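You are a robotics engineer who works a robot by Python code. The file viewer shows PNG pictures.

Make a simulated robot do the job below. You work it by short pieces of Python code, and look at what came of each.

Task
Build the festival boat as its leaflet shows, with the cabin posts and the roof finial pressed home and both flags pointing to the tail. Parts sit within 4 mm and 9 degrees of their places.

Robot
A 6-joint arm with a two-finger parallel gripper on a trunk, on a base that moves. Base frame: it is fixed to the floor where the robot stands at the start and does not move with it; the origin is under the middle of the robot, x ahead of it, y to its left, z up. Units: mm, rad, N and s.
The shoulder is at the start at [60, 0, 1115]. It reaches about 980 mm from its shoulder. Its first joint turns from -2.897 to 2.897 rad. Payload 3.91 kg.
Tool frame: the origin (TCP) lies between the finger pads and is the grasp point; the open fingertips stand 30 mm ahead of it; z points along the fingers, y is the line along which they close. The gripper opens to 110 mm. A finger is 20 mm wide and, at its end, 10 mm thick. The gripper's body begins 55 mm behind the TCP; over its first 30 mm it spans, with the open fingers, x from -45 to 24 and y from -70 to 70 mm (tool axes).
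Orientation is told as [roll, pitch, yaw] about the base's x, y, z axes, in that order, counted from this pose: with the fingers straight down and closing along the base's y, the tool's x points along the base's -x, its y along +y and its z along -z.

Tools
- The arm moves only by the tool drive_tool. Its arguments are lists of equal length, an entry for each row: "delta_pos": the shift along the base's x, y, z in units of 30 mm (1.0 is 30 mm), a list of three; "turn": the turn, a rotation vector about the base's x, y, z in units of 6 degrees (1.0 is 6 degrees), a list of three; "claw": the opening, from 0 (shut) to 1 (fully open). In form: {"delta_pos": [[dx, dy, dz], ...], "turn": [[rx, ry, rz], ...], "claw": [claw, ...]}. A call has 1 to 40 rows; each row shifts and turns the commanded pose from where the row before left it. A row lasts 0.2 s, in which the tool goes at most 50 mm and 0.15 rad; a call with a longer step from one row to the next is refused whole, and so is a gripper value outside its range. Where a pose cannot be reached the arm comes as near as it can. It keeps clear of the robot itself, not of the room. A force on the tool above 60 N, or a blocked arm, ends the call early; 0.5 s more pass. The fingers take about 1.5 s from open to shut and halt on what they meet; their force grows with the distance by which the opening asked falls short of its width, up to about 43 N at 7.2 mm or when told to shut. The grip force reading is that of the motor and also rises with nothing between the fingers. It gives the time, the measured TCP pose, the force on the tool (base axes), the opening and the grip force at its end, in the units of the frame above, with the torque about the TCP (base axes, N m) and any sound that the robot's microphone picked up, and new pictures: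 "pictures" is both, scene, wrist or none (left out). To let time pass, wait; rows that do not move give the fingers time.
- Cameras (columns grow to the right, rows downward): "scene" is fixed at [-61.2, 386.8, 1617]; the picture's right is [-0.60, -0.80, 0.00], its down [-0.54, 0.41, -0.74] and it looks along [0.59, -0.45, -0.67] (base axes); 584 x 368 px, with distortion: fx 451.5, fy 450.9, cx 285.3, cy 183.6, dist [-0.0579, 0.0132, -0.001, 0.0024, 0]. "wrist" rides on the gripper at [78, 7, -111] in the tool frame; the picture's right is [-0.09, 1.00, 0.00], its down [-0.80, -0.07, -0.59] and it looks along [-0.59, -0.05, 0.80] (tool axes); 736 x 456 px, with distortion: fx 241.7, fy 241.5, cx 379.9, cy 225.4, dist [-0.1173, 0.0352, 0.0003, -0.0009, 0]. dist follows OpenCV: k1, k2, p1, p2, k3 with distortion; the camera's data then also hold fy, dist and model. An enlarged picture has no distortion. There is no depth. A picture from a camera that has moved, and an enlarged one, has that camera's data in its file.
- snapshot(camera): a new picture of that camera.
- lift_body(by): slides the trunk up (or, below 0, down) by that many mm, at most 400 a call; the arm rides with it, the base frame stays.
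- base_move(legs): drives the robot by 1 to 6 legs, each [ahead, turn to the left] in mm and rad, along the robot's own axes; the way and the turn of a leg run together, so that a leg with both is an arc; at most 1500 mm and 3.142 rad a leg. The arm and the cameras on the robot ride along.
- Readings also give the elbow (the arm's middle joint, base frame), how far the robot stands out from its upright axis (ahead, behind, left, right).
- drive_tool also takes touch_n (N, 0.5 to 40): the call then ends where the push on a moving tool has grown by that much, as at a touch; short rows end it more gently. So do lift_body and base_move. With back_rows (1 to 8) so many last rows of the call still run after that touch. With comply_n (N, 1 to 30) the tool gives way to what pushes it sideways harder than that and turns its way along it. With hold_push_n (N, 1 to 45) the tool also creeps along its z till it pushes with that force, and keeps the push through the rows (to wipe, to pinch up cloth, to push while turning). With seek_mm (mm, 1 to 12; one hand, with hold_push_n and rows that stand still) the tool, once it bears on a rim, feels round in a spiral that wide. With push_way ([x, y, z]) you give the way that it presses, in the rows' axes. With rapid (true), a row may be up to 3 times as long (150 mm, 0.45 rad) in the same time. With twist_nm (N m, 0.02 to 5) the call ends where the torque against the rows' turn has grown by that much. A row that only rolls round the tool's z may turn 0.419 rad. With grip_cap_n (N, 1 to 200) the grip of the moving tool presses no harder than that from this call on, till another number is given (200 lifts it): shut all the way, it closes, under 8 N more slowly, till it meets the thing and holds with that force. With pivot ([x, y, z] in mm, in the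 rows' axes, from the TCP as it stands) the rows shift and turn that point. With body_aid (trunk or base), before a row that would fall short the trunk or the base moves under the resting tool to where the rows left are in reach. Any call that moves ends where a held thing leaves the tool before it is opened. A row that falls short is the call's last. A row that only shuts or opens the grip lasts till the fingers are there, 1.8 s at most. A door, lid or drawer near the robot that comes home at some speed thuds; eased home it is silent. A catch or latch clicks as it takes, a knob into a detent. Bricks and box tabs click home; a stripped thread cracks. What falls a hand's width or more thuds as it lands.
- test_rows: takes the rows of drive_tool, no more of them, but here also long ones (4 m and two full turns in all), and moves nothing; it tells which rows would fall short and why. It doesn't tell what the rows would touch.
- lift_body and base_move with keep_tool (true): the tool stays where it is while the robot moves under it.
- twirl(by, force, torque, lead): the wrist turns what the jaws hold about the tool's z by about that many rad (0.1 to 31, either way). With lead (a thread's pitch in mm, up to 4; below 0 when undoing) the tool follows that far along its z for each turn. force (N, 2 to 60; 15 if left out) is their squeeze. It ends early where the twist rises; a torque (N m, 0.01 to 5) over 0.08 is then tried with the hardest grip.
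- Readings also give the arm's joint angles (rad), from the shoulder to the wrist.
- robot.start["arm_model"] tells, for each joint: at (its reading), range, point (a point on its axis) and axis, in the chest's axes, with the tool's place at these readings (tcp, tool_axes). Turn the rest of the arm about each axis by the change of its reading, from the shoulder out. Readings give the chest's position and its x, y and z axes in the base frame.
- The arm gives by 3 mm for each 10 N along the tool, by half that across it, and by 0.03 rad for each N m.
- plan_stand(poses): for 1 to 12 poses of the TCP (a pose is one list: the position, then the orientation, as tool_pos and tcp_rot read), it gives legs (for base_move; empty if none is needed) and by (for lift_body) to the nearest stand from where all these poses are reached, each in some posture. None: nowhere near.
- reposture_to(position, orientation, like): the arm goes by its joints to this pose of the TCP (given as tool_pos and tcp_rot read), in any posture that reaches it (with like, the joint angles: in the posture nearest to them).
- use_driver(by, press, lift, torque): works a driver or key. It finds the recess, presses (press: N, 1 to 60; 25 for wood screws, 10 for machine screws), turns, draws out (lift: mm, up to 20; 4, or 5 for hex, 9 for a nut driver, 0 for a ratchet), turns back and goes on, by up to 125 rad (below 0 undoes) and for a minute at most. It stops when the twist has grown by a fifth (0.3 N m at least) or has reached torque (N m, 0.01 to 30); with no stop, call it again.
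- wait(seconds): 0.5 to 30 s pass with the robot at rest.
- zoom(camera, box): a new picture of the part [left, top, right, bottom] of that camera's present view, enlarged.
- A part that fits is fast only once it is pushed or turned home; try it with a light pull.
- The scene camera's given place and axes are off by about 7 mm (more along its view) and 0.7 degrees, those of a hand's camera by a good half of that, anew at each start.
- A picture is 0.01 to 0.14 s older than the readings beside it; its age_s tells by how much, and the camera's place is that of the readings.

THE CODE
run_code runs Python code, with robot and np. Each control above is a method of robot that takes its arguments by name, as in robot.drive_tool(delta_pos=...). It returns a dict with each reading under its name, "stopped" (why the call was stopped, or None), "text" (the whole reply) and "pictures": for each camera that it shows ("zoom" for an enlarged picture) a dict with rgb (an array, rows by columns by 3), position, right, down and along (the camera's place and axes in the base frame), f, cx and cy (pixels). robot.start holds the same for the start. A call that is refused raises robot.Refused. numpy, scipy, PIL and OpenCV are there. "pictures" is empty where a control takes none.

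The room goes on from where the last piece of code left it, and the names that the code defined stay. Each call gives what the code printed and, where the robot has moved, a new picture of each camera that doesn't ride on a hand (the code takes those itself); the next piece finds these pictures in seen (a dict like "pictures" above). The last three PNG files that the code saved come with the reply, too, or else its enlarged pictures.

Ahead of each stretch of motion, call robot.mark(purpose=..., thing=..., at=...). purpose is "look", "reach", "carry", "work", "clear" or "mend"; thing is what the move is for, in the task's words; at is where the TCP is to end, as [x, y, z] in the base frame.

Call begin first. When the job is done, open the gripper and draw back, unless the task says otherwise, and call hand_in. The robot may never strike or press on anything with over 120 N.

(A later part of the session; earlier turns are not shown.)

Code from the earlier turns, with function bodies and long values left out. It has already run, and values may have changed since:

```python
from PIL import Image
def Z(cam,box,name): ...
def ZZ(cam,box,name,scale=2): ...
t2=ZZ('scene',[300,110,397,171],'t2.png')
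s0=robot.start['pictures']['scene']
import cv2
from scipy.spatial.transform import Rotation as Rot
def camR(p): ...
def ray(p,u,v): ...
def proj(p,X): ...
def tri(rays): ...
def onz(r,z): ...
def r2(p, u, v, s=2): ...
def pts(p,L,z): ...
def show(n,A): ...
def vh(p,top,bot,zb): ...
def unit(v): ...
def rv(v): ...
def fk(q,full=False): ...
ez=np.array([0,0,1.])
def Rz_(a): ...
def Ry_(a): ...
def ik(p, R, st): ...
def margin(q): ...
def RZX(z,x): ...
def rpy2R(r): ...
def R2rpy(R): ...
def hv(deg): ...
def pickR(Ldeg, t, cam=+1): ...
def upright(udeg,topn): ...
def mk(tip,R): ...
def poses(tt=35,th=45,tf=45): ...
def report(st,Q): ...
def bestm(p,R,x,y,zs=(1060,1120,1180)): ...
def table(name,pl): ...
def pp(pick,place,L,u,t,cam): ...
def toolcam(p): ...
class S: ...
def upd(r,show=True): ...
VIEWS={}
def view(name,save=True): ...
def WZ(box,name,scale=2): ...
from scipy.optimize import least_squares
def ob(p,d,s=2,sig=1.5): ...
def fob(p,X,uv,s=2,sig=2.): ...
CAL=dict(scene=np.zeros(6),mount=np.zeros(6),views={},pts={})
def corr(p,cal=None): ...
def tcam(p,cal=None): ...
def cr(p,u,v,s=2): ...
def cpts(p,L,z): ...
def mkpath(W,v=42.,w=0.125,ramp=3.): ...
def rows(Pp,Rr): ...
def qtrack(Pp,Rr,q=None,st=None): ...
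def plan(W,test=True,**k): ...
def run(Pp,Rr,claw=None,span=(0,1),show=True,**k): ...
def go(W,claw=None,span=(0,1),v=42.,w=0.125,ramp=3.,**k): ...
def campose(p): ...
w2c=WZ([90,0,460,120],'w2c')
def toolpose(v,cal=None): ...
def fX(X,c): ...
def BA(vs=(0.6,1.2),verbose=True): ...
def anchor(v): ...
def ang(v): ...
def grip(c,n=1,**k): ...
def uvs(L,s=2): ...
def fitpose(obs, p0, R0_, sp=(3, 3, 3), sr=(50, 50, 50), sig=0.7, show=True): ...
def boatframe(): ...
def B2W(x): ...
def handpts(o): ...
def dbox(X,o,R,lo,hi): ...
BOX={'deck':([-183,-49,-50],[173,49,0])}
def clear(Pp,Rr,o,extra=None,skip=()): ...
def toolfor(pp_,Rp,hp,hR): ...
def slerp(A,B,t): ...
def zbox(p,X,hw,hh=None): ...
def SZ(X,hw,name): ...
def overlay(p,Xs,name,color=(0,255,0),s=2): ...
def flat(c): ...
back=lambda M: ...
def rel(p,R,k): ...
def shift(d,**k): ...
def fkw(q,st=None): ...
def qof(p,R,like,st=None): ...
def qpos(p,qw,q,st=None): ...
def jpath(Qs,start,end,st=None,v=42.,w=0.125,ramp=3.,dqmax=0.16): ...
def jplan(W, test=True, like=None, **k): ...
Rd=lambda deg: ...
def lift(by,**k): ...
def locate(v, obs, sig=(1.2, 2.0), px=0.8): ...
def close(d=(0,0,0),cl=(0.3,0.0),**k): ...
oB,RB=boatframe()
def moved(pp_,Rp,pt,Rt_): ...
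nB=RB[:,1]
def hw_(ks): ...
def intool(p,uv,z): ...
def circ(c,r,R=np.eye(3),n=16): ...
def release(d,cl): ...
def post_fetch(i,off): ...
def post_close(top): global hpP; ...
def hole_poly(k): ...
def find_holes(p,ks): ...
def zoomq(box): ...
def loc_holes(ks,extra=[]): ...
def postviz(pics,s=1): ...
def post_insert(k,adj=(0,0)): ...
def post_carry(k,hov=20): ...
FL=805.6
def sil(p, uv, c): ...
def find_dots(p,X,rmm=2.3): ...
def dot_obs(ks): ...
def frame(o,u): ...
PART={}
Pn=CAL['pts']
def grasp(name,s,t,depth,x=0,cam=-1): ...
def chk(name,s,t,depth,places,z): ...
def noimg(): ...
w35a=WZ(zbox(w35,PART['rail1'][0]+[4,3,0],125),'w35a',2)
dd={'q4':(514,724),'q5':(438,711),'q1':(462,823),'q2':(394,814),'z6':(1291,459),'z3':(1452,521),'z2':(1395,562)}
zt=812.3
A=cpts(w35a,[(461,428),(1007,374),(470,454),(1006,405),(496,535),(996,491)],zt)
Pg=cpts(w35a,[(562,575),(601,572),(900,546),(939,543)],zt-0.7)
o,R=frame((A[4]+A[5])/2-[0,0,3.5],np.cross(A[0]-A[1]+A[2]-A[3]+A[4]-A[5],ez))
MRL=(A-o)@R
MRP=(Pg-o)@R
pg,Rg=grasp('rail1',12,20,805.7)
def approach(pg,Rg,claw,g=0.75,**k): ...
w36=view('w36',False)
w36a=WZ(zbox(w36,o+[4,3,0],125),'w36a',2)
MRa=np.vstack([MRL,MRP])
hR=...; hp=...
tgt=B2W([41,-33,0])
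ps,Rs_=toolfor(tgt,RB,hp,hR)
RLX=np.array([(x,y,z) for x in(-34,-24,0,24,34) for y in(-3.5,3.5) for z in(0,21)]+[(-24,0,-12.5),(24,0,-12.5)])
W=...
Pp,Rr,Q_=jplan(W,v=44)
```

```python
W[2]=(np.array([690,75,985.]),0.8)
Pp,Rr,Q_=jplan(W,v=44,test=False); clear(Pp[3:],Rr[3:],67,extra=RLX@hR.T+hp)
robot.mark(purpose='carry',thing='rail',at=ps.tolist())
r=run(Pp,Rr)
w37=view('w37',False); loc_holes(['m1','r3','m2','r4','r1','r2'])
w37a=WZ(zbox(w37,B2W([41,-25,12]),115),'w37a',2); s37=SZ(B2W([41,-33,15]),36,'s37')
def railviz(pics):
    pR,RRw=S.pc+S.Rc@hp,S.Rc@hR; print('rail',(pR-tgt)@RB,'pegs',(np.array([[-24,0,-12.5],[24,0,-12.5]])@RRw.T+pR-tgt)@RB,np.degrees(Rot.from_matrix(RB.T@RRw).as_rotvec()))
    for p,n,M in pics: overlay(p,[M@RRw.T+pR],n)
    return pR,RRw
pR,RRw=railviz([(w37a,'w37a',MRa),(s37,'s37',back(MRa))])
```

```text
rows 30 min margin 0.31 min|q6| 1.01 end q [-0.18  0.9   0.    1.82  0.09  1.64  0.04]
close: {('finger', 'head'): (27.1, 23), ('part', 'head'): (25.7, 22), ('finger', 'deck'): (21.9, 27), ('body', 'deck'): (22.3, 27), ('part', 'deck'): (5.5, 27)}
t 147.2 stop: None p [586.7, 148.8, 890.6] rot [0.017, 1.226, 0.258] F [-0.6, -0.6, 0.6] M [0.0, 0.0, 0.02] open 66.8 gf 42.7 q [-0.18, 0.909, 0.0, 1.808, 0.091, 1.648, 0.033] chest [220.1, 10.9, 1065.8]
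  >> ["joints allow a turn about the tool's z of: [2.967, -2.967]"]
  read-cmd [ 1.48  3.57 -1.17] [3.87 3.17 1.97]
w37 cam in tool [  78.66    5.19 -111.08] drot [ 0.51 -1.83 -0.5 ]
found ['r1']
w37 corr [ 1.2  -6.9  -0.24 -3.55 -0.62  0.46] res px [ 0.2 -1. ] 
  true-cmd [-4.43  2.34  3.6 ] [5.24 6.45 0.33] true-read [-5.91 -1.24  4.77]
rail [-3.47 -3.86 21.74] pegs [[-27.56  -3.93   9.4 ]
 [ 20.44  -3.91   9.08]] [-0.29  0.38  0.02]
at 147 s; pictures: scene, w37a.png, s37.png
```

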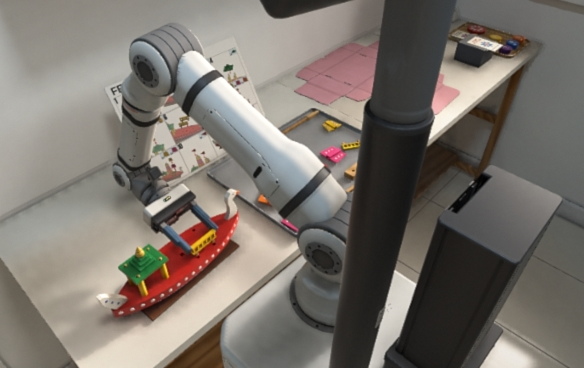

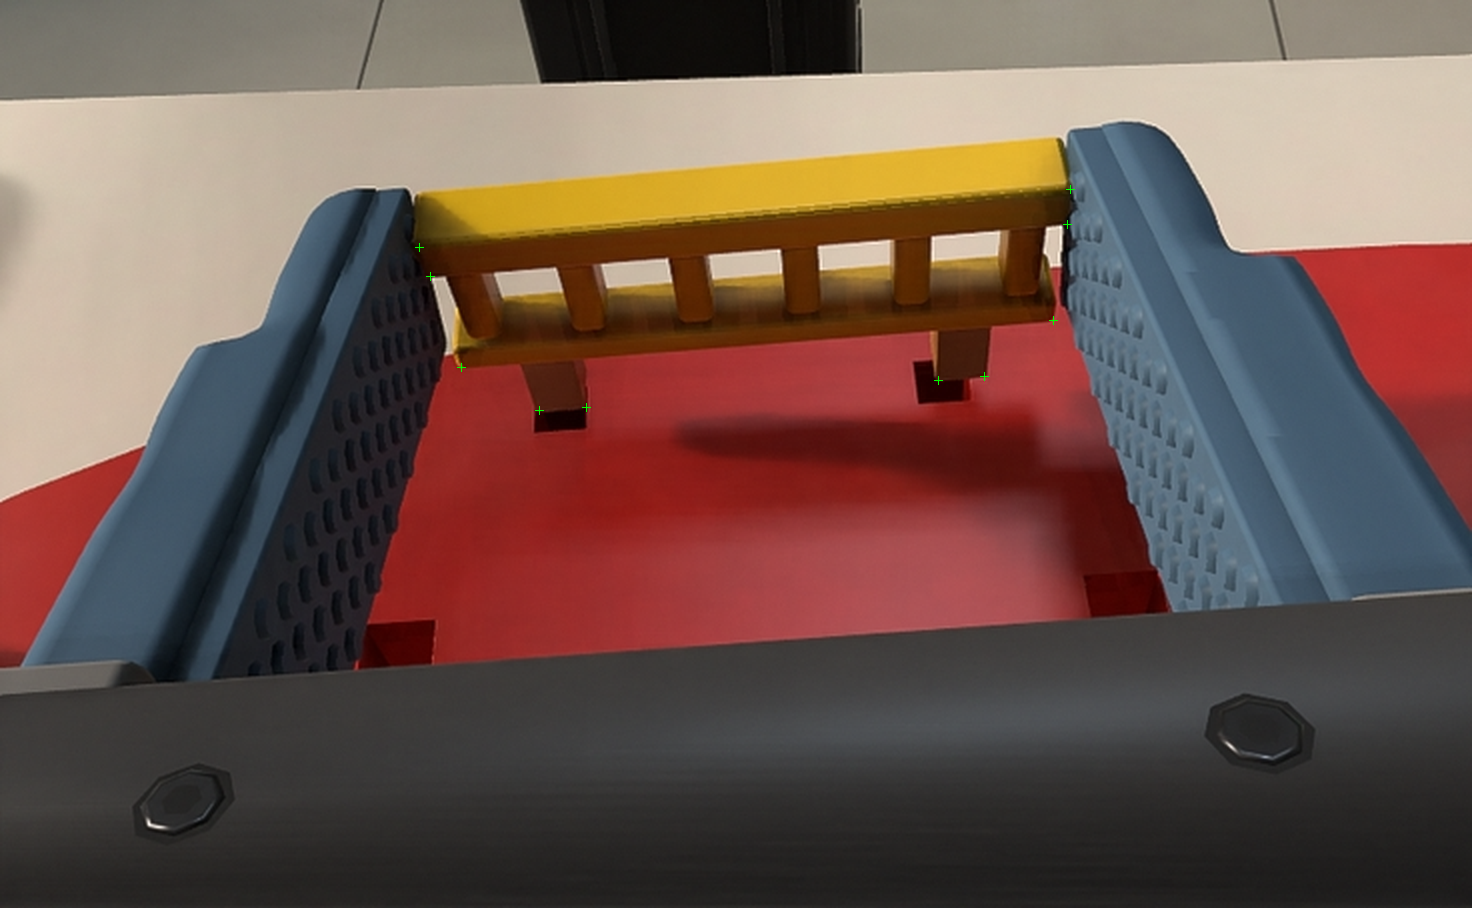

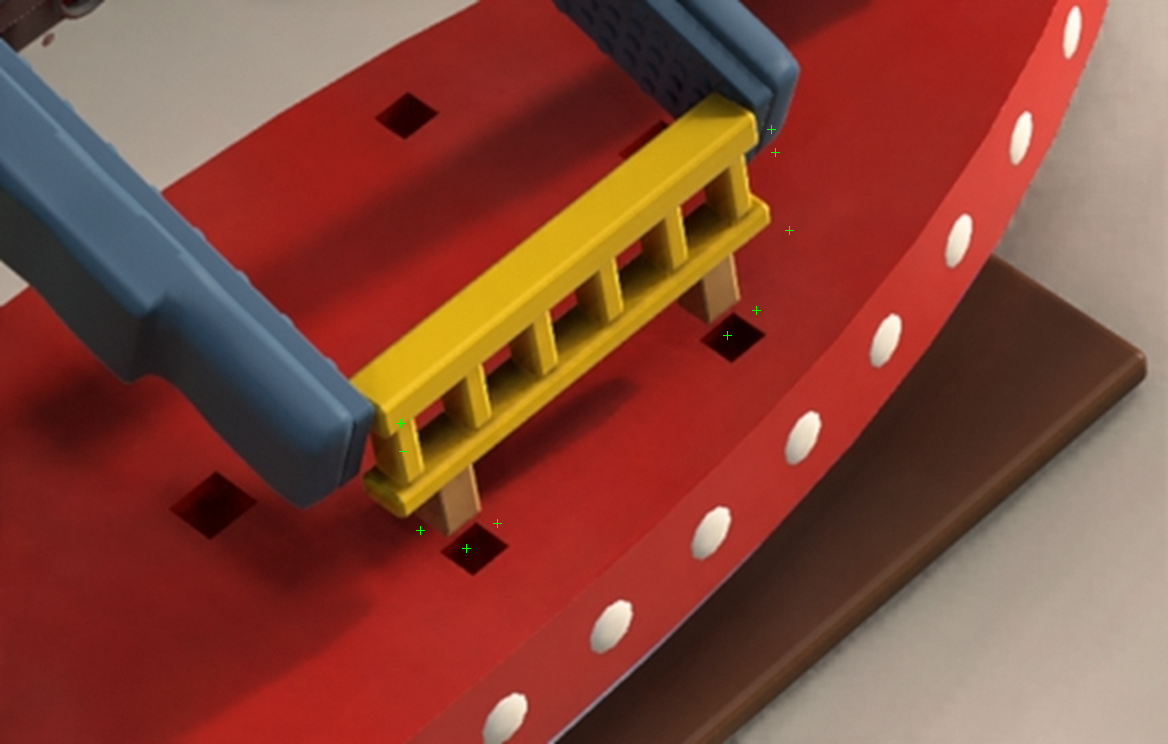

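```python
def locate2(v,obs,sobs,sig=(1.3,2.0),px=0.8,spx=1.3):
    def res(x):
        CAL['views'][v]=x; tp,tR=toolpose(v)
        return np.concatenate([((proj(corr(p),X)-uv)/px).ravel() for p,X,uv in obs]+[((proj(corr(p),X@tR.T+tp)-uv)/spx).ravel() for p,X,uv in sobs]+[x/np.repeat(sig,3)])
    s=least_squares(res,np.zeros(6)); CAL['views'][v]=s.x; anchor(v)
    print(v,'corr',s.x,'res',np.round(s.fun[:-6],1),'true-read',S.pc-S.p)
def Bs(L): return np.array(L,float)@RB.T+oB
hobs=(w37a,Bs([(68.2,-29.8,0),(61.8,-29.8,0),(20.2,-29.8,0),(13.8,-29.8,0),(20.2,-36.2,0),(78.85,-4.15,0),(4.15,-4.15,0),(-4.15,-4.15,0)]),uvs([(534,432),(586,429),(918,403),(970,400),(913,362),(434,621),(1083,575),(1157,571)]))
locate2('w37',[hobs],[]); pR,RRw=railviz([])
sob=(s37,back(MRa[[0,1,4,5,6,7,8,9]])@hR.T+hp,uvs([(756,113),(385,408),(769,222),(402,517),(739,299),(711,322),(481,508),(449,534)]))
locate2('w37',[hobs],[sob]); pR,RRw=railviz([]); noimg()
```

```text
w37 corr [-0.12 -0.11  0.04 -0.22  0.04 -0.54] res [ 0.2  0.1 -0.6 -0.4  0.1  0.2  0.1 -0.4 -0.   0.1  0.3 -0.2  0.   0.6 -0.1 -0.1] true-read [ 0.19 -1.69  0.63]
rail [-1.55  2.04 17.5 ] pegs [[-25.62   2.01   5.13]
 [ 22.38   2.02   4.87]] [-0.1   0.31  0.01]
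w37 corr [-0.43 -0.08 -0.41 -0.47 -1.16  0.02] res [ 0.9  0.1  0.  -0.3  0.3  0.4  0.1 -0.1  0.1  0.4  1.2 -0.5 -0.1  0.6 -0.4 -0.1 -1.2  2.3 -0.7  1.   0.5 -1.1  0.3 -0.1 -0.4 -0.2 -0.9  0.3 -0.6  0.6  0.
  0.3] true-read [ 0.46 -1.75  1.02]
rail [-1.46  2.28 17.91] pegs [[-25.55   2.25   5.57]
 [ 22.45   2.25   5.24]] [-0.11  0.39 -0.  ]
at 147 s; pictures: n.png
```

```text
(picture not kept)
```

```python
def track(p0,p1,uv0,guess=None,win=15):
    g0=cv2.cvtColor(p0['rgb'],cv2.COLOR_RGB2GRAY); g1=cv2.cvtColor(p1['rgb'],cv2.COLOR_RGB2GRAY)
    a=np.float32(uv0).reshape(-1,1,2); b0=np.float32(uv0 if guess is None else guess).reshape(-1,1,2).copy()
    kw=dict(winSize=(win,win),maxLevel=2,criteria=(3,50,0.005),flags=cv2.OPTFLOW_USE_INITIAL_FLOW)
    b,st,_=cv2.calcOpticalFlowPyrLK(g0,g1,a,b0,**kw); c,st2,_=cv2.calcOpticalFlowPyrLK(g1,g0,b,a.copy(),**kw)
    ok=(st.ravel()>0)&(st2.ravel()>0)&(np.linalg.norm((c-a)[:,0],axis=1)<0.5); return b[:,0].astype(float),ok
def locate2(v,obs,sobs,sig=(1.3,2.0),px=0.8,spx=1.3):
    def res(x):
        CAL['views'][v]=x; tp,tR=toolpose(v)
        return np.concatenate([((proj(corr(p),X)-uv)/px).ravel() for p,X,uv in obs]+[((proj(corr(p),X@tR.T+tp)-uv)/spx).ravel() for p,X,uv in sobs]+[x/np.repeat(sig,3)])
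    s=least_squares(res,np.zeros(6)); s=least_squares(res,s.x,loss='cauchy',f_scale=2.0); CAL['views'][v]=s.x; anchor(v)
    print(v,'corr',s.x,'n',len(s.fun)//2-3,'rms %.2f max %.1f'%(np.sqrt(np.mean(s.fun[:-6]**2)),np.abs(s.fun[:-6]).max()),'true-read',S.pc-S.p)
ZB={}
def ZZ(cam,box,name,scale=2):
    p=robot.zoom(camera=cam,box=box)['pictures']['zoom']; p['box']=box
    if name:
        im=Image.fromarray(p['rgb']); im.resize((im.width*scale,im.height*scale),Image.LANCZOS).save(name)
    return p
def relocate(v,hobs,sobs):
    pc,Rc=S.pc.copy(),S.Rc.copy(); view(v,False); H=[];So=[]
    tc=tcam(VIEWS[v]['p'])
    for p,X,uv in hobs:
        q=ZZ('wrist',p['box'],None); q['view']=v; g=proj(tcam(q),(X-pc)@Rc); b,ok=track(p,q,uv,g); H.append((q,X[ok],b[ok]))
    for p,X,uv in sobs:
        q=ZZ('scene',p['box'],None); q['view']='scene'; g=proj(corr(q),X@Rc.T+pc); b,ok=track(p,q,uv,g); So.append((q,X[ok],b[ok]))
    locate2(v,[h for h in H if len(h[1])],[h for h in So if len(h[1])]); return H,So
CAL['views']['w37']=CAL['views']['w37']
w37a['box']=zbox(w37,B2W([41,-25,12]),115); s37['box']=zbox(s0,B2W([41,-33,15]),36)
def nudge(pp_,Rp,tgt,Rt_,h,g=0.7,**k):
    pt_,Rn=moved(pp_,Rp,tgt+[0,0,h],Rt_); Rn=slerp(S.Rc,Rn,g); e=tgt+[0,0,h]-pp_; e[:2]*=g
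    D=Rn@S.Rc.T; return pp_+e+D@(S.pc-pp_),Rn
r=go([nudge(pR,RRw,tgt,RB,14.5)],v=3,ramp=1.5,touch_n=4)
H,So=relocate('w38',[hobs],[sob]); pR,RRw=railviz([])
e=(pR-tgt)@RB
if np.hypot(*e[:2])<0.9:
    a,Rn=nudge(pR,RRw,tgt,RB,12.3,0.6); z0=S.p[2]
    r=go([(a,Rn),(a-[0,0,13.3],Rn)],v=3,ramp=2,touch_n=5); print('sank',z0-S.p[2],'of',e[2])
s38=SZ(B2W([41,-33,10]),36,'s38'); overlay(s38,[back(MRa[:6])@RB.T+tgt],'s38',s=1)
```

```text
t 148.1 stop: None p [584.7, 146.8, 887.1] rot [0.017, 1.226, 0.258] F [0.2, 0.8, 0.2] M [-0.02, 0.01, 0.01] open 66.8 gf 42.4 q [-0.178, 0.915, 0.0, 1.817, 0.089, 1.634, 0.031] chest [220.2, 10.9, 1065.8]
  >> ["joints allow a turn about the tool's z of: [2.967, -2.967]"]
  read-cmd [-1.1   1.03 -1.16] [2.05 2.14 1.99]
w38 cam in tool [  77.12    5.75 -112.1 ] drot [-0.36 -1.72 -2.01]
w38 corr [-0.58 -1.57 -0.11 -0.63 -0.97  0.29] n 8 rms 3.15 max 11.8 true-read [ 0.3  -1.31  0.59]
rail [-0.48 -0.21 14.  ] pegs [[-24.55  -0.22   1.64]
 [ 23.45  -0.27   1.36]] [-0.16  0.33 -0.06]
t 150.2 stop: stopped in row 7: the force on the tool changed by as much as was asked; the commanded pose now lies on the row's line, as far along as the tool got p [585.2, 147.0, 873.8] rot [0.001, 1.221, 0.242] F [-0.2, -0.3, 1.7] M [0.05, 0.04, -0.05] open 66.8 gf 42.7 q [-0.176, 0.942, 0.0, 1.805, 0.087, 1.614, 0.035] chest [220.2, 10.9, 1065.7]
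  >> ["joints allow a turn about the tool's z of: [2.967, -2.967]", "stopped in row 7: the force on the tool changed by as much as was asked; the commanded pose now lies on the row's line, as far along as the tool got"]
sank 13.300000000000068 of 14.000960876001386
at 150 s; pictures: scene, s38.png
```

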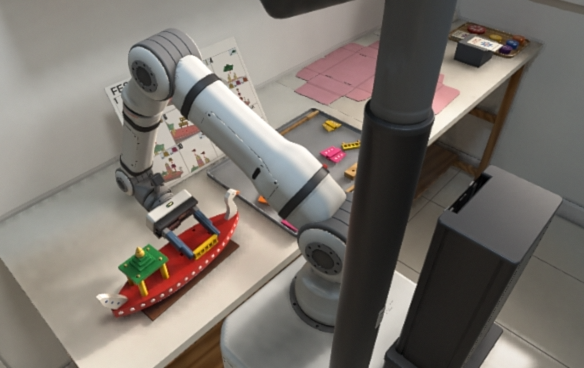

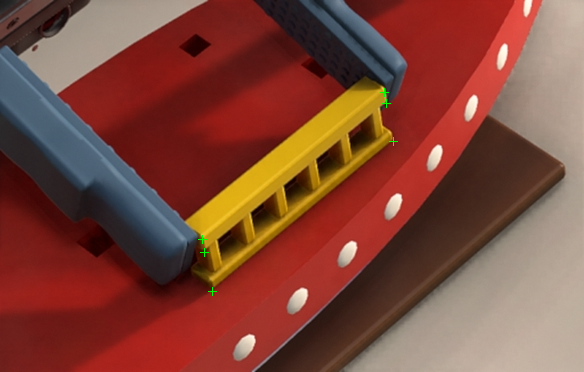

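```python
S.pc=S.p+[0,-1.1,0.6]
BOX['railN']=([7,-37,0],[75,-29,21])
pg,Rg=grasp('rail2',12,20,805.7,x=0); pre=pg-20*Rg[:,2]
robot.mark(purpose='clear',thing='rail',at=(S.pc+[0,0,40]).tolist())
grip(0.69)
up=S.pc+8*nB+[0,0,36]
W=[(up,S.Rc),(np.array([665,85,985.]),0.2),(np.array([700,-200,960.]),0.7),(pre-45*Rg[:,2],Rg),(pre,Rg)]
Pp,Rr,Q_=jplan(W,v=46,like=(3,np.array([1,.7,0,1.8,0.6,.3,-1.1]))); clear(Pp[2:],Rr[2:],76)
robot.mark(purpose='reach',thing='rail',at=pg.tolist())
r=run(Pp,Rr)
w39=view('w39',False); locate('w39',dot_obs(['q1','q2','q3','q4','q5','q6','z1','z2','z3','z4','z5','z6']))
o,R=PART['rail2']; w39a=WZ(zbox(w39,o+R@[0,0,5],125),'w39a',2); overlay(w39a,[MRa@R.T+o],'w39a')
```

```text
t 151.0 stop: None p [585.4, 147.1, 873.5] rot [0.001, 1.221, 0.242] F [0.9, -0.3, -0.6] M [-0.04, 0.0, -0.01] open 75.4 gf 0.1 q [-0.176, 0.942, 0.0, 1.805, 0.087, 1.614, 0.035] chest [220.3, 10.9, 1065.8]
  >> ['mean force: [-0.32, 0.1, 0.41]', "joints allow a turn about the tool's z of: [2.967, -2.967]"]
rows 23 min margin 0.33 min|q6| 0.31 end q [ 1.07  0.72  0.    1.86  0.61  0.31 -1.09]
every row is in reach
close: {('finger', 'railN'): (14.3, 0), ('finger', 'head'): (26.9, 3), ('finger', 'table'): (18.5, 21)}
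t 156.1 stop: None p [659.7, -418.0, 854.9] rot [0.0, -0.348, -0.377] F [-0.3, 0.5, 0.4] M [-0.01, 0.05, -0.01] open 75.4 gf 0.1 q [1.073, 0.723, 0.0, 1.855, 0.6, 0.314, -1.089] chest [220.1, 10.8, 1065.8]
  >> ["joints allow a turn about the tool's z of: [4.014, -1.92]"]
  read-cmd [-1.83  0.78 -1.2 ] [0.39 0.99 5.26]
w39 cam in tool [  76.13    6.29 -113.14] drot [-1.9   0.46 -3.11]
dots ['q1', 'q2', 'q3', 'q4', 'q5', 'q6', 'z1', 'z2', 'z4', 'z5', 'z6']
w39 corr [-2.01 -1.43  1.51  9.02 -6.83  5.57] res px [ -2.3  -1.    2.5  -0.7   4.5   1.7  -3.7  -1.6  -3.3   0.1  -2.6  -0.7 -11.1 -13.3  24.6  18.  -10.2 -11.1 -12.  -11.2  15.9  21.9] 
  true-cmd [-0.75 -1.73  0.17] [-1.59 -6.22 11.7 ] true-read [ 1.09 -2.5   1.37]
at 156 s; pictures: scene, w39a.png
```

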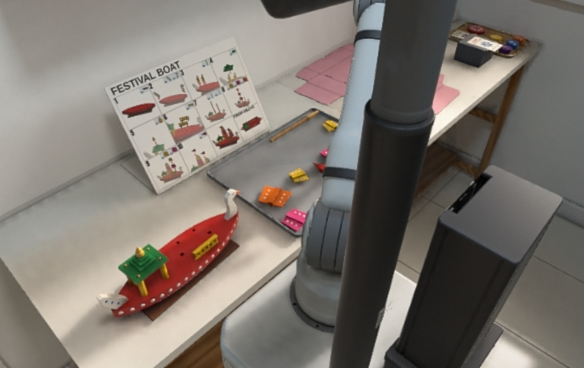

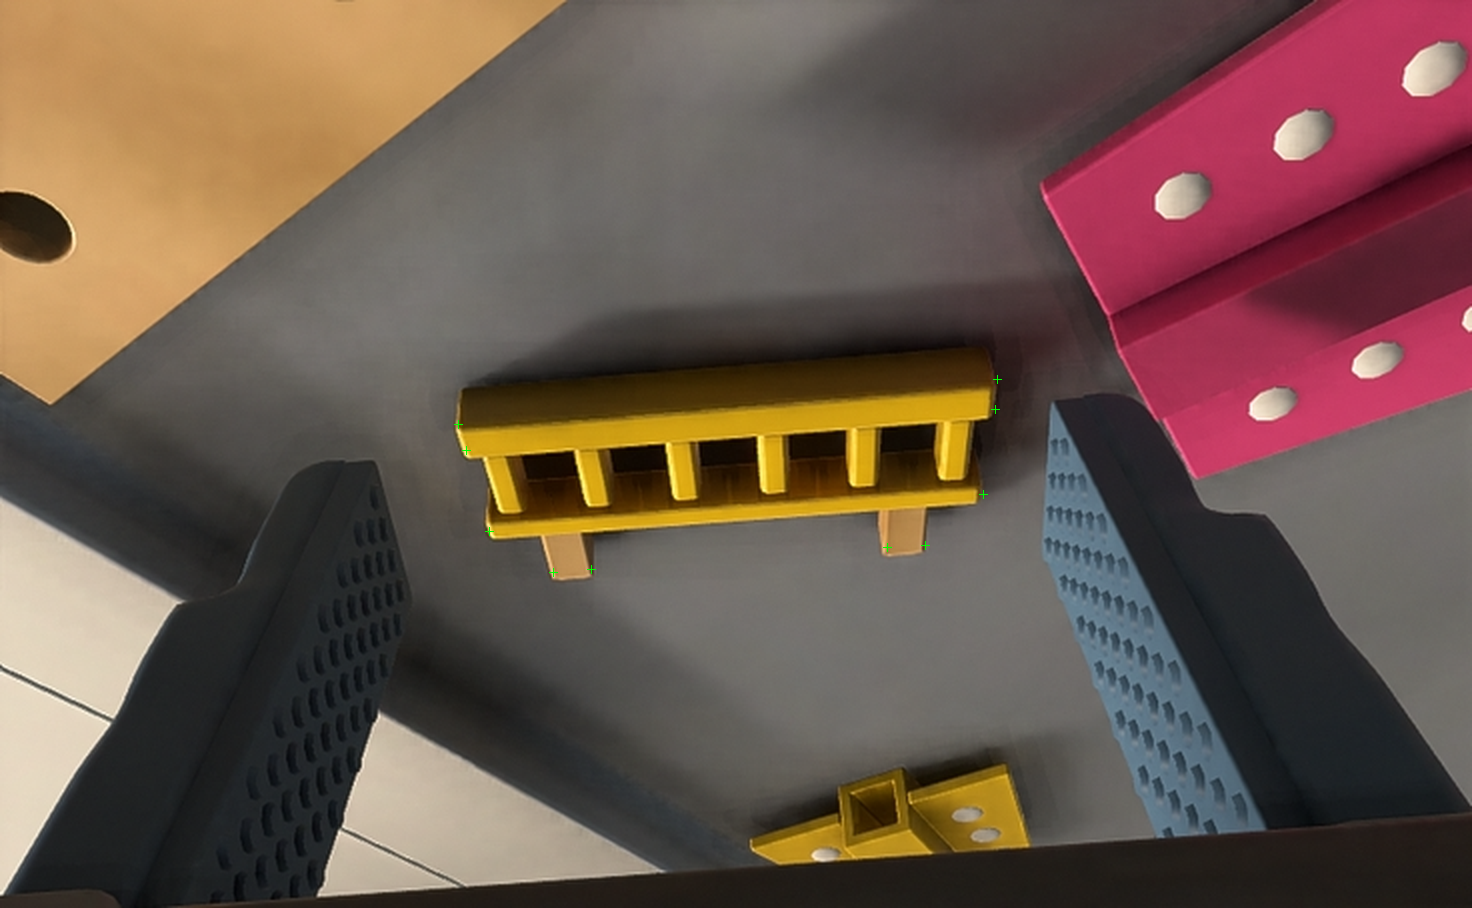

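```python
dd={'q1':(1183,195),'q2':(1304,134),'q3':(1435,68),'q4':(1273,404),'q5':(1377,360),'z1':(826,854),'z4':(967,815),'z5':(986,835)}
ob(w39a,dd); locate2('w39',[(w39a,np.array([Pn[k] for k in dd]),uvs(list(dd.values())))],[])
o[2]=808.9
o,R=fitpose([(corr(w39a),MRa,uvs([(458,431),(995,387),(468,458),(991,417),(492,539),(977,502),(552,580),(591,577),(884,555),(922,552)]))],o,R,sp=(2,0.4,2),sr=(3,30,3)); PART['rail2']=(o,R)
print('x of the pink side',(PART['pink2'][0]-o)@R)
sg=np.sign(((PART['pink2'][0]-o)@R)[0])
pg,Rg=grasp('rail2',12,20,805.8,x=-sg*1.0)
op,Rp_=PART['pink2']; Xf=(handpts(73)['finger']@Rg.T+pg-op)@Rp_; print('finger min along pink axis',Xf[Xf[:,1]<8][:,2].min())
r=approach(pg,Rg,0.665)
if not r['stopped']: close((0,0,0),(0.61,0.0))
w40=view('w40',False); w40a=WZ(zbox(w40,o+R@[0,0,5],125),'w40a',2)
```

```text
w39 corr [-1.43 -0.25  1.3  -0.77 -0.06  0.51] n 8 rms 0.41 max 1.2 true-read [ 0.7  -2.65  1.39]
fit d [  0.78  -0.04  -1.08   0.61 -10.02   1.06] sd [0.06 0.2  0.22 2.69 3.24 2.63] res px [ 1.6  1.  -1.9  0.1 -0.7 -0.2  0.3  0.5 -2.5 -0.5  2.2 -0.2  0.6 -0.8  0.1 -0.3  0.2 -0.1  0.3  0.4]
x of the pink side [-70.83   3.34  37.15]
finger min along pink axis 27.269822712368793
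t 157.4 stop: stopped in row 4: the force on the tool changed by as much as was asked; the commanded pose now lies on the row's line, as far along as the tool got p [663.2, -421.0, 849.0] rot [0.003, -0.347, -0.389] F [0.5, -0.7, 1.3] M [0.09, -0.03, -0.04] open 73.9 gf 0.5 q [1.068, 0.74, 0.0, 1.848, 0.613, 0.305, -1.087] chest [220.2, 10.8, 1065.8]
  >> ["joints allow a turn about the tool's z of: [4.014, -1.92]", "stopped in row 4: the force on the tool changed by as much as was asked; the commanded pose now lies on the row's line, as far along as the tool got"]
w40 cam in tool [  78.22    8.86 -111.74] drot [-1.86 -0.49 -1.21]
at 157 s; pictures: scene, w40a.png
```

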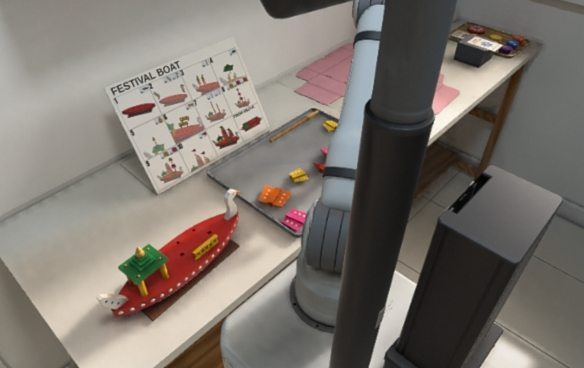

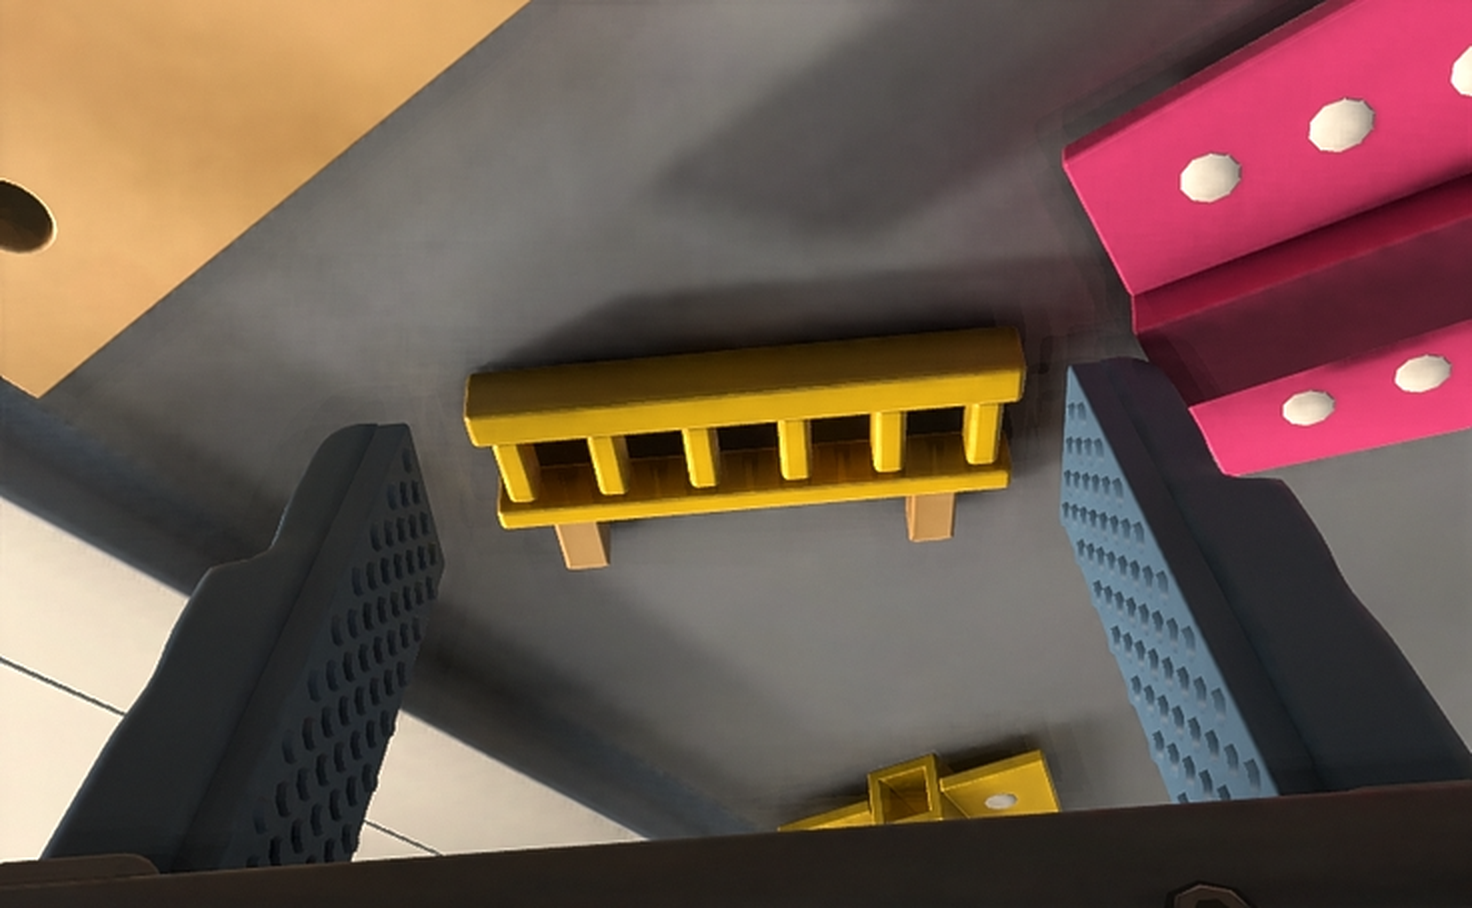

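```python
locate2('w40',[(w40a,MRa@R.T+o,uvs([(467,416),(1026,367),(477,446),(1022,401),(503,528),(1008,487),(568,570),(608,567),(910,542),(951,539)]))],[])
print('pink dots moved',[np.round(onz(cr(w40a,*u),Pn[k][2])-Pn[k],1).tolist() for k,u in(('q1',(1210,177)),('q2',(1341,124)),('q4',(1308,408)),('q5',(1422,373)))])
X=handpts(73.9)['finger']@S.Rc.T+S.pc; i=np.argsort(X[:,2])[:6]
print('in pink frame',np.round((X[i]-op)@Rp_,1).tolist()); print('in rail frame',np.round((X[i]-o)@R,1).tolist()); noimg()
```

```text
w40 corr [-1.75  0.85  0.8  -0.44  0.    0.65] n 10 rms 0.91 max 2.5 true-read [ 0.37 -0.04  0.57]
pink dots moved [[0.4, -1.0, 0.0], [1.9, -1.0, 0.0], [3.8, -1.5, 0.0], [5.9, -0.8, 0.0]]
in pink frame [[-44.4, 5.7, 99.5], [-8.2, 6.0, 35.1], [-49.4, 7.6, 107.1], [-4.4, 7.9, 27.0], [-28.0, 12.5, 108.8], [8.2, 12.8, 44.4]]
in rail frame [[37.7, 8.9, 26.5], [-36.2, 9.3, 26.9], [46.7, 10.8, 27.2], [-45.2, 11.2, 27.6], [37.6, 15.7, 7.7], [-36.3, 16.0, 8.1]]
at 157 s; pictures: n.png
```

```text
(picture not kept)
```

```python
pg,Rg=grasp('rail2',11,20,805.8,x=2.0)
robot.mark(purpose='mend',thing='rail',at=pg.tolist())
a=np.array([pg[0],pg[1],S.pc[2]+1.5]); print(a-S.pc)
r=go([(a,Rg)],claw=0.655,v=4,ramp=1)
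w41=view('w41',False); w41a=WZ(zbox(w41,o+R@[0,0,5],125),None,2) if False else ZZ('wrist',w40a['box'],'w41a.png',1); w41a['view']='w41'
uv0=proj(corr(w40a),MRa@R.T+o); b,ok=track(w40a,w41a,uv0,proj(tcam(w41a),(MRa@R.T+o-S.pc)@S.Rc))
locate2('w41',[(w41a,(MRa@R.T+o)[ok],b[ok])],[]); print('to go',(pg-S.pc)@R)
overlay(w41a,[MRa@R.T+o,np.array([Pn['q%d'%i] for i in range(1,7)])],'w41a',s=1)
```

```text
[ 5.27 -3.44  1.5 ]
t 158.5 stop: None p [669.9, -423.4, 851.5] rot [0.0, -0.355, -0.398] F [-0.1, -0.1, -0.2] M [0.0, 0.0, -0.03] open 71.6 gf 0.1 q [1.065, 0.745, 0.0, 1.829, 0.599, 0.307, -1.061] chest [220.2, 10.8, 1065.8]
  >> ["joints allow a turn about the tool's z of: [4.014, -1.92]"]
  read-cmd [1.06 1.08 0.43] [-2.28 -5.48 -5.72]
w41 cam in tool [  78.89    6.4  -112.33] drot [-4.22 -3.43 -1.17]
w41 corr [-1.55  1.03  2.05  0.31  0.43  1.08] n 10 rms 0.22 max 0.8 true-read [-0.19 -1.96  0.19]
to go [ -0.49 -14.28   1.16]
at 159 s; pictures: scene, w41a.png
```

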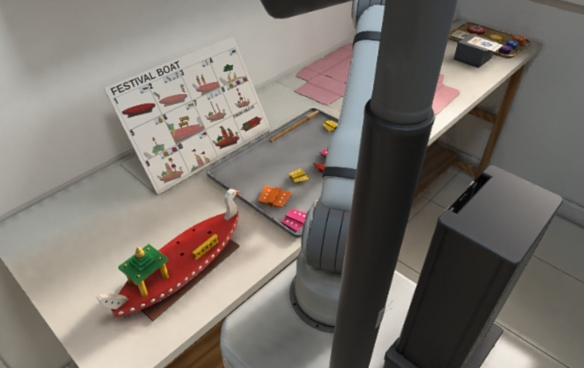

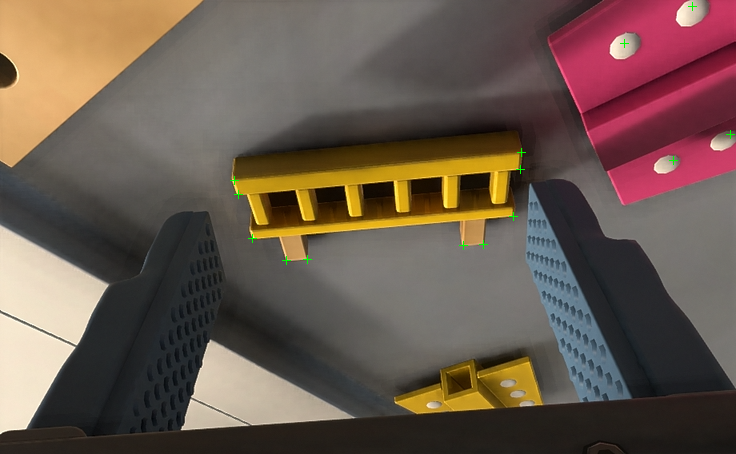

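```python
pg,Rg=grasp('rail2',11,20,805.8,x=0.9)
robot.mark(purpose='reach',thing='rail',at=pg.tolist())
e=pg-S.pc; r=go([(S.pc+e*[0.8,0.8,0.3],S.Rc),(S.pc+e*[0.8,0.8,1],S.Rc)],v=5,ramp=1.5,touch_n=3)
if not r['stopped']: close((0,0,0),(0.61,0.0))
w42=view('w42',False); w42a=WZ(zbox(w42,o+R@[0,0,5],125),'w42a',2)
```

```text
t 159.8 stop: None p [668.6, -422.3, 837.8] rot [0.0, -0.355, -0.398] F [-0.1, -0.3, 0.0] M [0.01, 0.03, 0.02] open 71.6 gf 0.1 q [1.065, 0.77, 0.0, 1.831, 0.654, 0.283, -1.121] chest [220.2, 10.8, 1065.8]
  >> ["joints allow a turn about the tool's z of: [4.189, -1.92]"]
  read-cmd [-0.75  1.54  0.39] [-3.3  -2.61 -2.57]
t 161.0 stop: None p [668.8, -421.8, 836.4] rot [0.0, -0.355, -0.398] F [-0.5, -0.9, 0.7] M [-0.01, 0.01, 0.03] open 66.7 gf 40.5 q [1.065, 0.771, 0.0, 1.833, 0.656, 0.283, -1.122] chest [220.1, 10.8, 1065.8]
w42 cam in tool [  79.37    6.07 -112.5 ] drot [-0.9  -2.23  0.12]
at 161 s; pictures: scene, w42a.png
```

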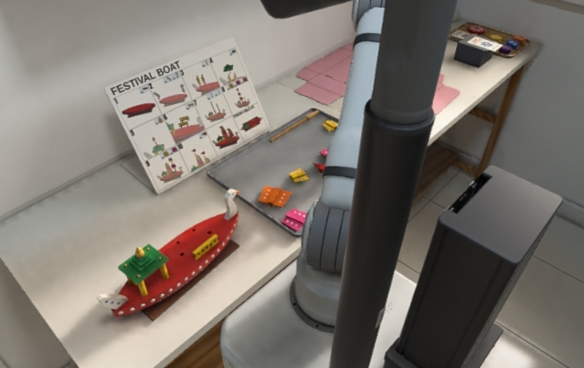

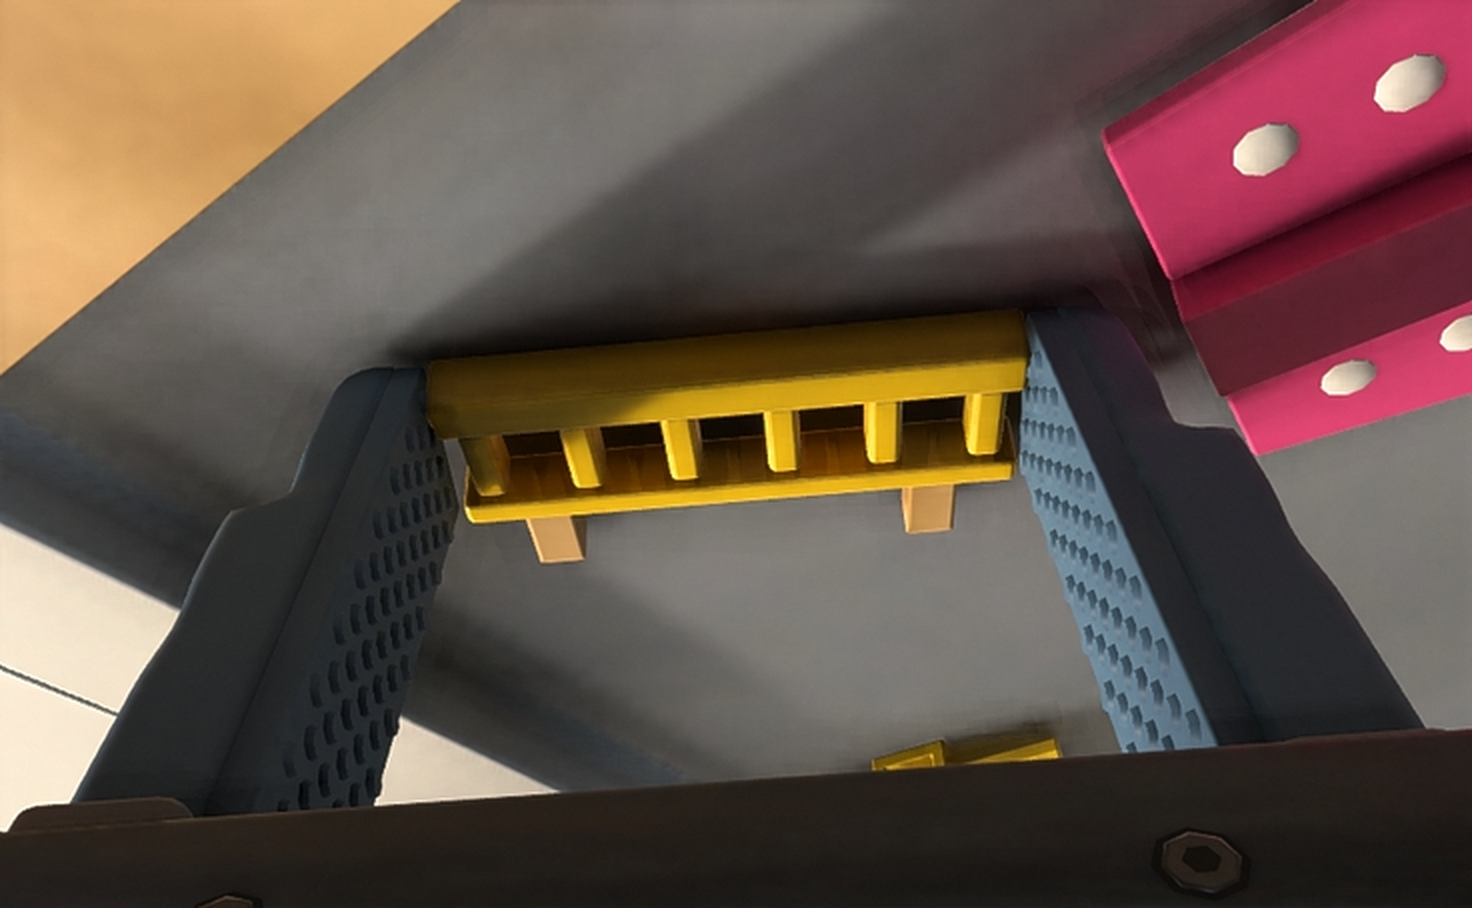

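```python
hp,hR=fitpose([(tcam(w42a),MRa,uvs([(430,411),(1026,359),(442,438),(1023,390),(471,523),(1011,478),(540,562),(584,559),(906,533),(951,530)]))],S.Rc.T@(o-S.pc),S.Rc.T@R,sp=(2,1,2),sr=(10,20,10))
tgt=B2W([41,33,0]); ps,Rs_=toolfor(tgt,RB,hp,hR)
W=[(S.pc+[0,0,40],S.Rc),(np.array([705,-220,935.]),0.35),(np.array([700,30,975.]),0.8),(ps+[6,-6,55],Rs_),(ps+ez*18+[-1,-2,0],Rs_)]
Pp,Rr,Q_=jplan(W,v=44); clear(Pp[3:],Rr[3:],67,extra=RLX@hR.T+hp); clear([ps],[Rs_],80)
robot.mark(purpose='carry',thing='rail',at=ps.tolist())
r=run(Pp,Rr)
w43=view('w43',False); anchor('w43')
w43a=WZ(zbox(w43,B2W([41,22,12]),125),'w43a',2); s43=SZ(B2W([41,33,15]),36,'s43')
pR,RRw=railviz([(s43,'s43',back(MRa))])
overlay(w43a,[np.vstack([hole_poly(k) for k in('r3','r4','m1','m2')])],'w43a')
```

```text
fit d [ 1.2  -0.39 -1.67  2.49 -1.59 -2.51] sd [0.05 0.18 0.22 4.63 4.25 4.1 ] res px [ 0.5  0.8  0.1 -1.  -1.3  0.6  1.2  0.  -0.9 -1.4  0.2  0.2  2.  -0.1  0.1 -0.   0.5  0.4 -2.4  0.5]
rows 22 min margin 0.16 min|q6| 0.29 end q [-0.17  0.99  0.    1.58  0.08  1.79  0.05]
every row is in reach
close: {('finger', 'deck'): (20.9, 19), ('part', 'deck'): (5.5, 19)}
close: {('finger', 'deck'): (2.9, 0)}
t 165.9 stop: None p [649.4, 161.9, 888.6] rot [0.002, 1.222, 0.252] F [0.2, -0.6, -1.3] M [-0.04, -0.03, -0.02] open 66.6 gf 40.3 q [-0.171, 0.998, 0.0, 1.574, 0.075, 1.789, 0.042] chest [220.3, 10.8, 1065.8]
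  >> ["joints allow a turn about the tool's z of: [2.967, -2.967]"]
  read-cmd [ 0.72  2.47 -2.23] [ 2.33 -0.01  8.51]
w43 cam in tool [  78.66    7.41 -111.98] drot [ 0.34 -4.72 -4.33]
rail [-1.61  0.62 16.61] pegs [[-25.65   0.58   4.2 ]
 [ 22.35   0.69   4.01]] [0.08 0.22 0.13]
at 166 s; pictures: scene, s43.png, w43a.png
```

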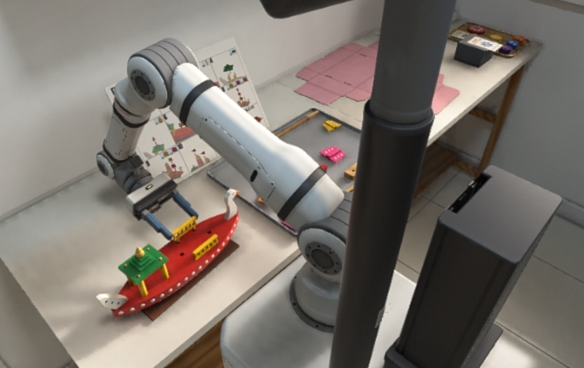

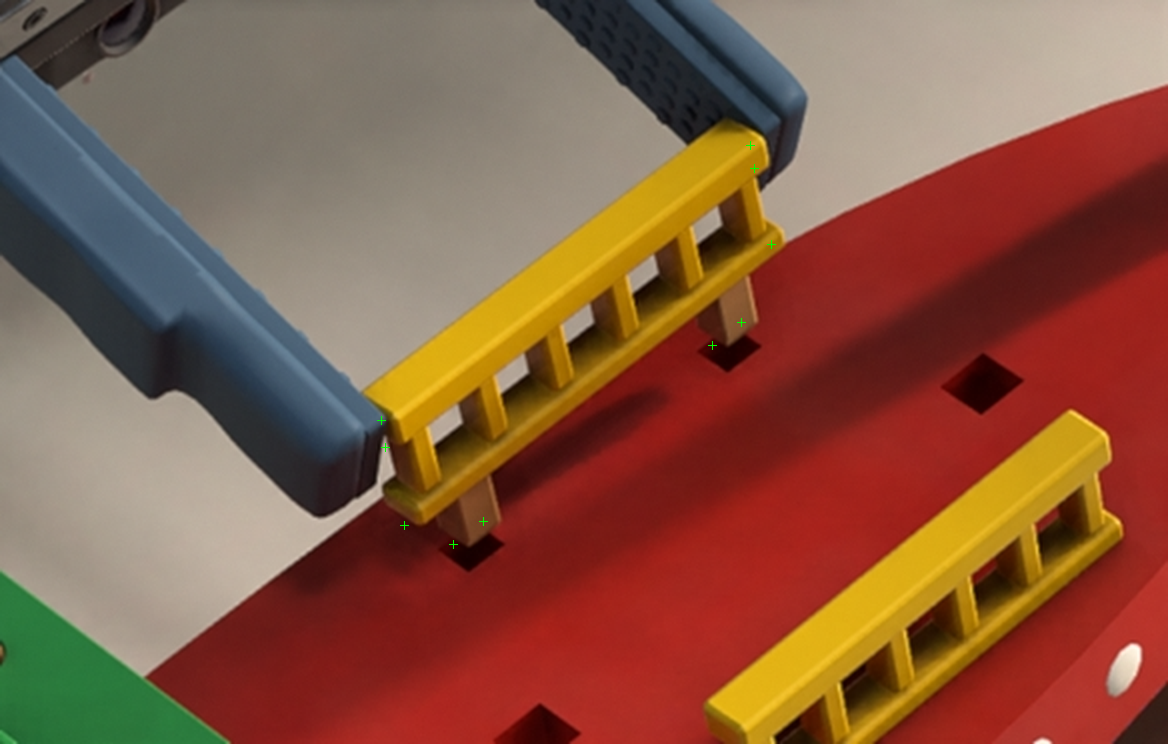

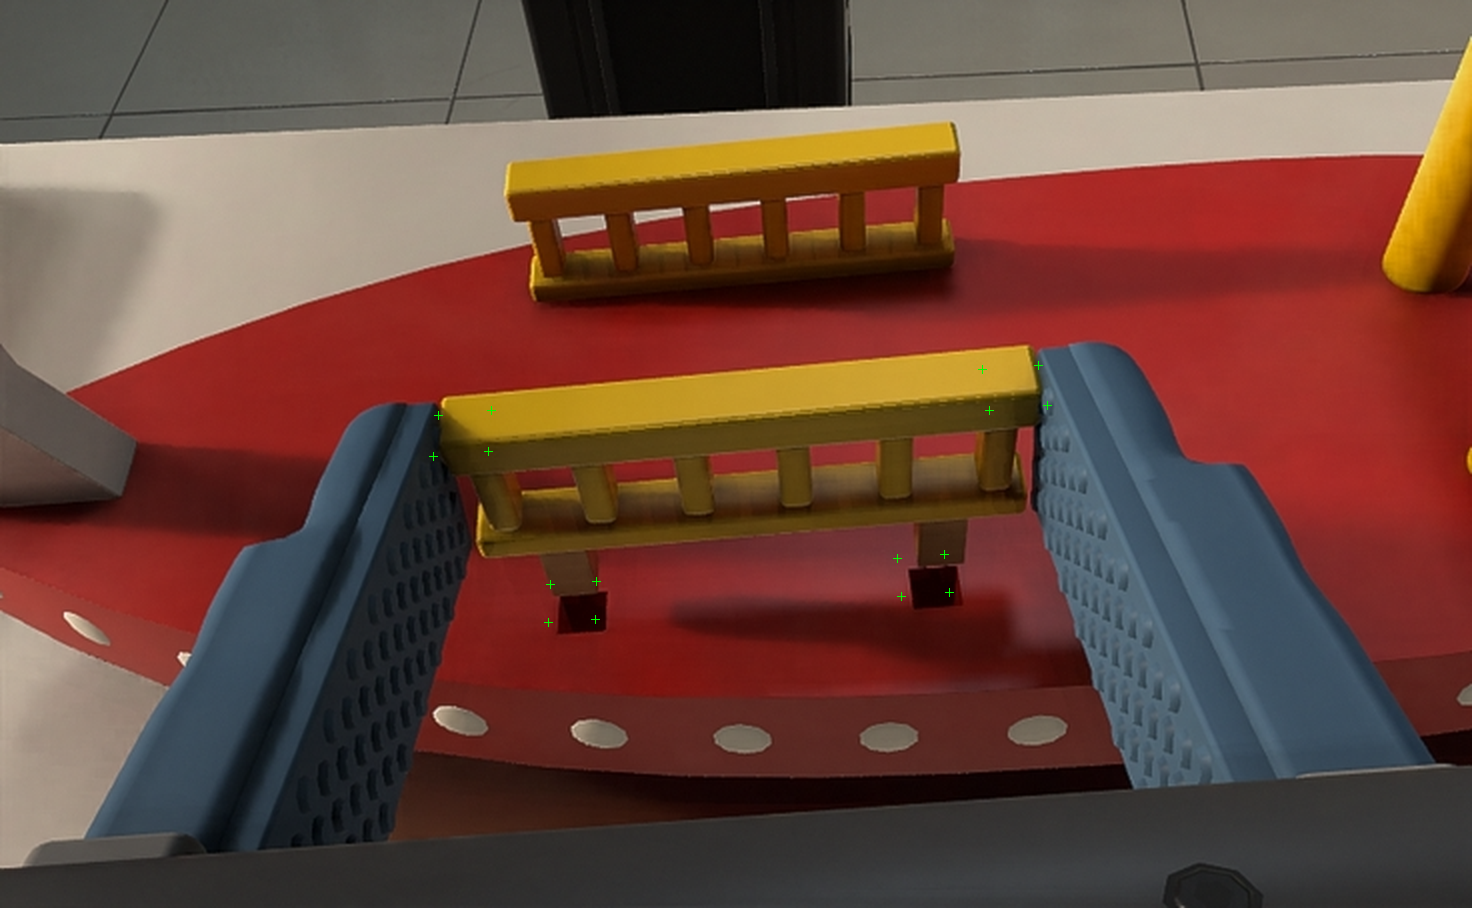

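```python
hobs=(w43a,Bs([(68.2,36.2,0),(61.8,36.2,0),(61.8,29.8,0),(20.2,36.2,0),(13.8,36.2,0),(20.2,29.8,0),(13.8,29.8,0)]),uvs([(557,633),(606,630),(607,592),(912,608),(962,604),(908,569),(957,566)]))
sob=(s43,back(MRa[[0,1,4,5,6,7,8,9]])@hR.T+hp,uvs([(765,143),(396,418),(784,242),(420,525),(758,322),(729,345),(499,521),(469,545)]))
locate2('w43',[hobs],[sob]); pR,RRw=railviz([]); e=(pR-tgt)@RB
if np.hypot(*e[:2])>0.8:
    r=go([nudge(pR,RRw,tgt,RB,14.5)],v=3,ramp=1.5,touch_n=4)
    H,So=relocate('w44',[hobs],[sob]); pR,RRw=railviz([]); e=(pR-tgt)@RB
if np.hypot(*e[:2])<0.9:
    a,Rn=nudge(pR,RRw,tgt,RB,12.5,0.6); z0=S.p[2]
    r=go([(a,Rn),(a-[0,0,13.3],Rn)],v=3,ramp=2,touch_n=5); print('sank',z0-S.p[2],'of',e[2])
s44=SZ(B2W([41,33,10]),36,'s44'); overlay(s44,[back(MRa[:6])@RB.T+tgt],'s44',s=1)
```

```text
w43 corr [-1.29 -1.42  0.89 -0.89  0.91  0.33] n 15 rms 0.50 max 1.1 true-read [-0.96 -0.53  1.09]
rail [-0.22 -1.21 16.85] pegs [[-24.26  -1.28   4.43]
 [ 23.74  -1.13   4.27]] [0.03 0.19 0.17]
t 166.8 stop: None p [650.0, 163.0, 887.1] rot [0.002, 1.222, 0.252] F [0.9, -0.7, -1.2] M [0.0, 0.01, 0.01] open 66.6 gf 40.6 q [-0.171, 1.004, 0.0, 1.571, 0.075, 1.785, 0.042] chest [220.4, 10.9, 1065.8]
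  >> ["joints allow a turn about the tool's z of: [2.967, -2.967]"]
  read-cmd [ 0.69  1.59 -0.23] [ 1.35 -0.1   7.6 ]
w44 cam in tool [  79.22    6.28 -109.57] drot [-1.26 -3.71 -3.46]
w44 corr [-0.91  0.82  0.04  0.23  0.44 -0.23] n 10 rms 1.12 max 2.9 true-read [-0.89 -1.48  0.28]
rail [-0.18 -0.53 14.56] pegs [[-24.22  -0.62   2.13]
 [ 23.78  -0.45   1.98]] [-0.    0.17  0.2 ]
t 168.2 stop: stopped in row 5: the force on the tool changed by as much as was asked; the commanded pose now lies on the row's line, as far along as the tool got p [650.2, 161.4, 884.2] rot [0.002, 1.221, 0.24] F [-0.9, 0.1, -0.1] M [-0.04, 0.04, -0.02] open 66.6 gf 40.4 q [-0.166, 1.011, 0.0, 1.567, 0.079, 1.782, 0.044] chest [220.2, 11.0, 1065.7]
  >> ["joints allow a turn about the tool's z of: [2.967, -2.967]", "stopped in row 5: the force on the tool changed by as much as was asked; the commanded pose now lies on the row's line, as far along as the tool got"]
sank 2.8999999999999773 of 14.555843970650699
at 168 s; pictures: scene, s44.png
```

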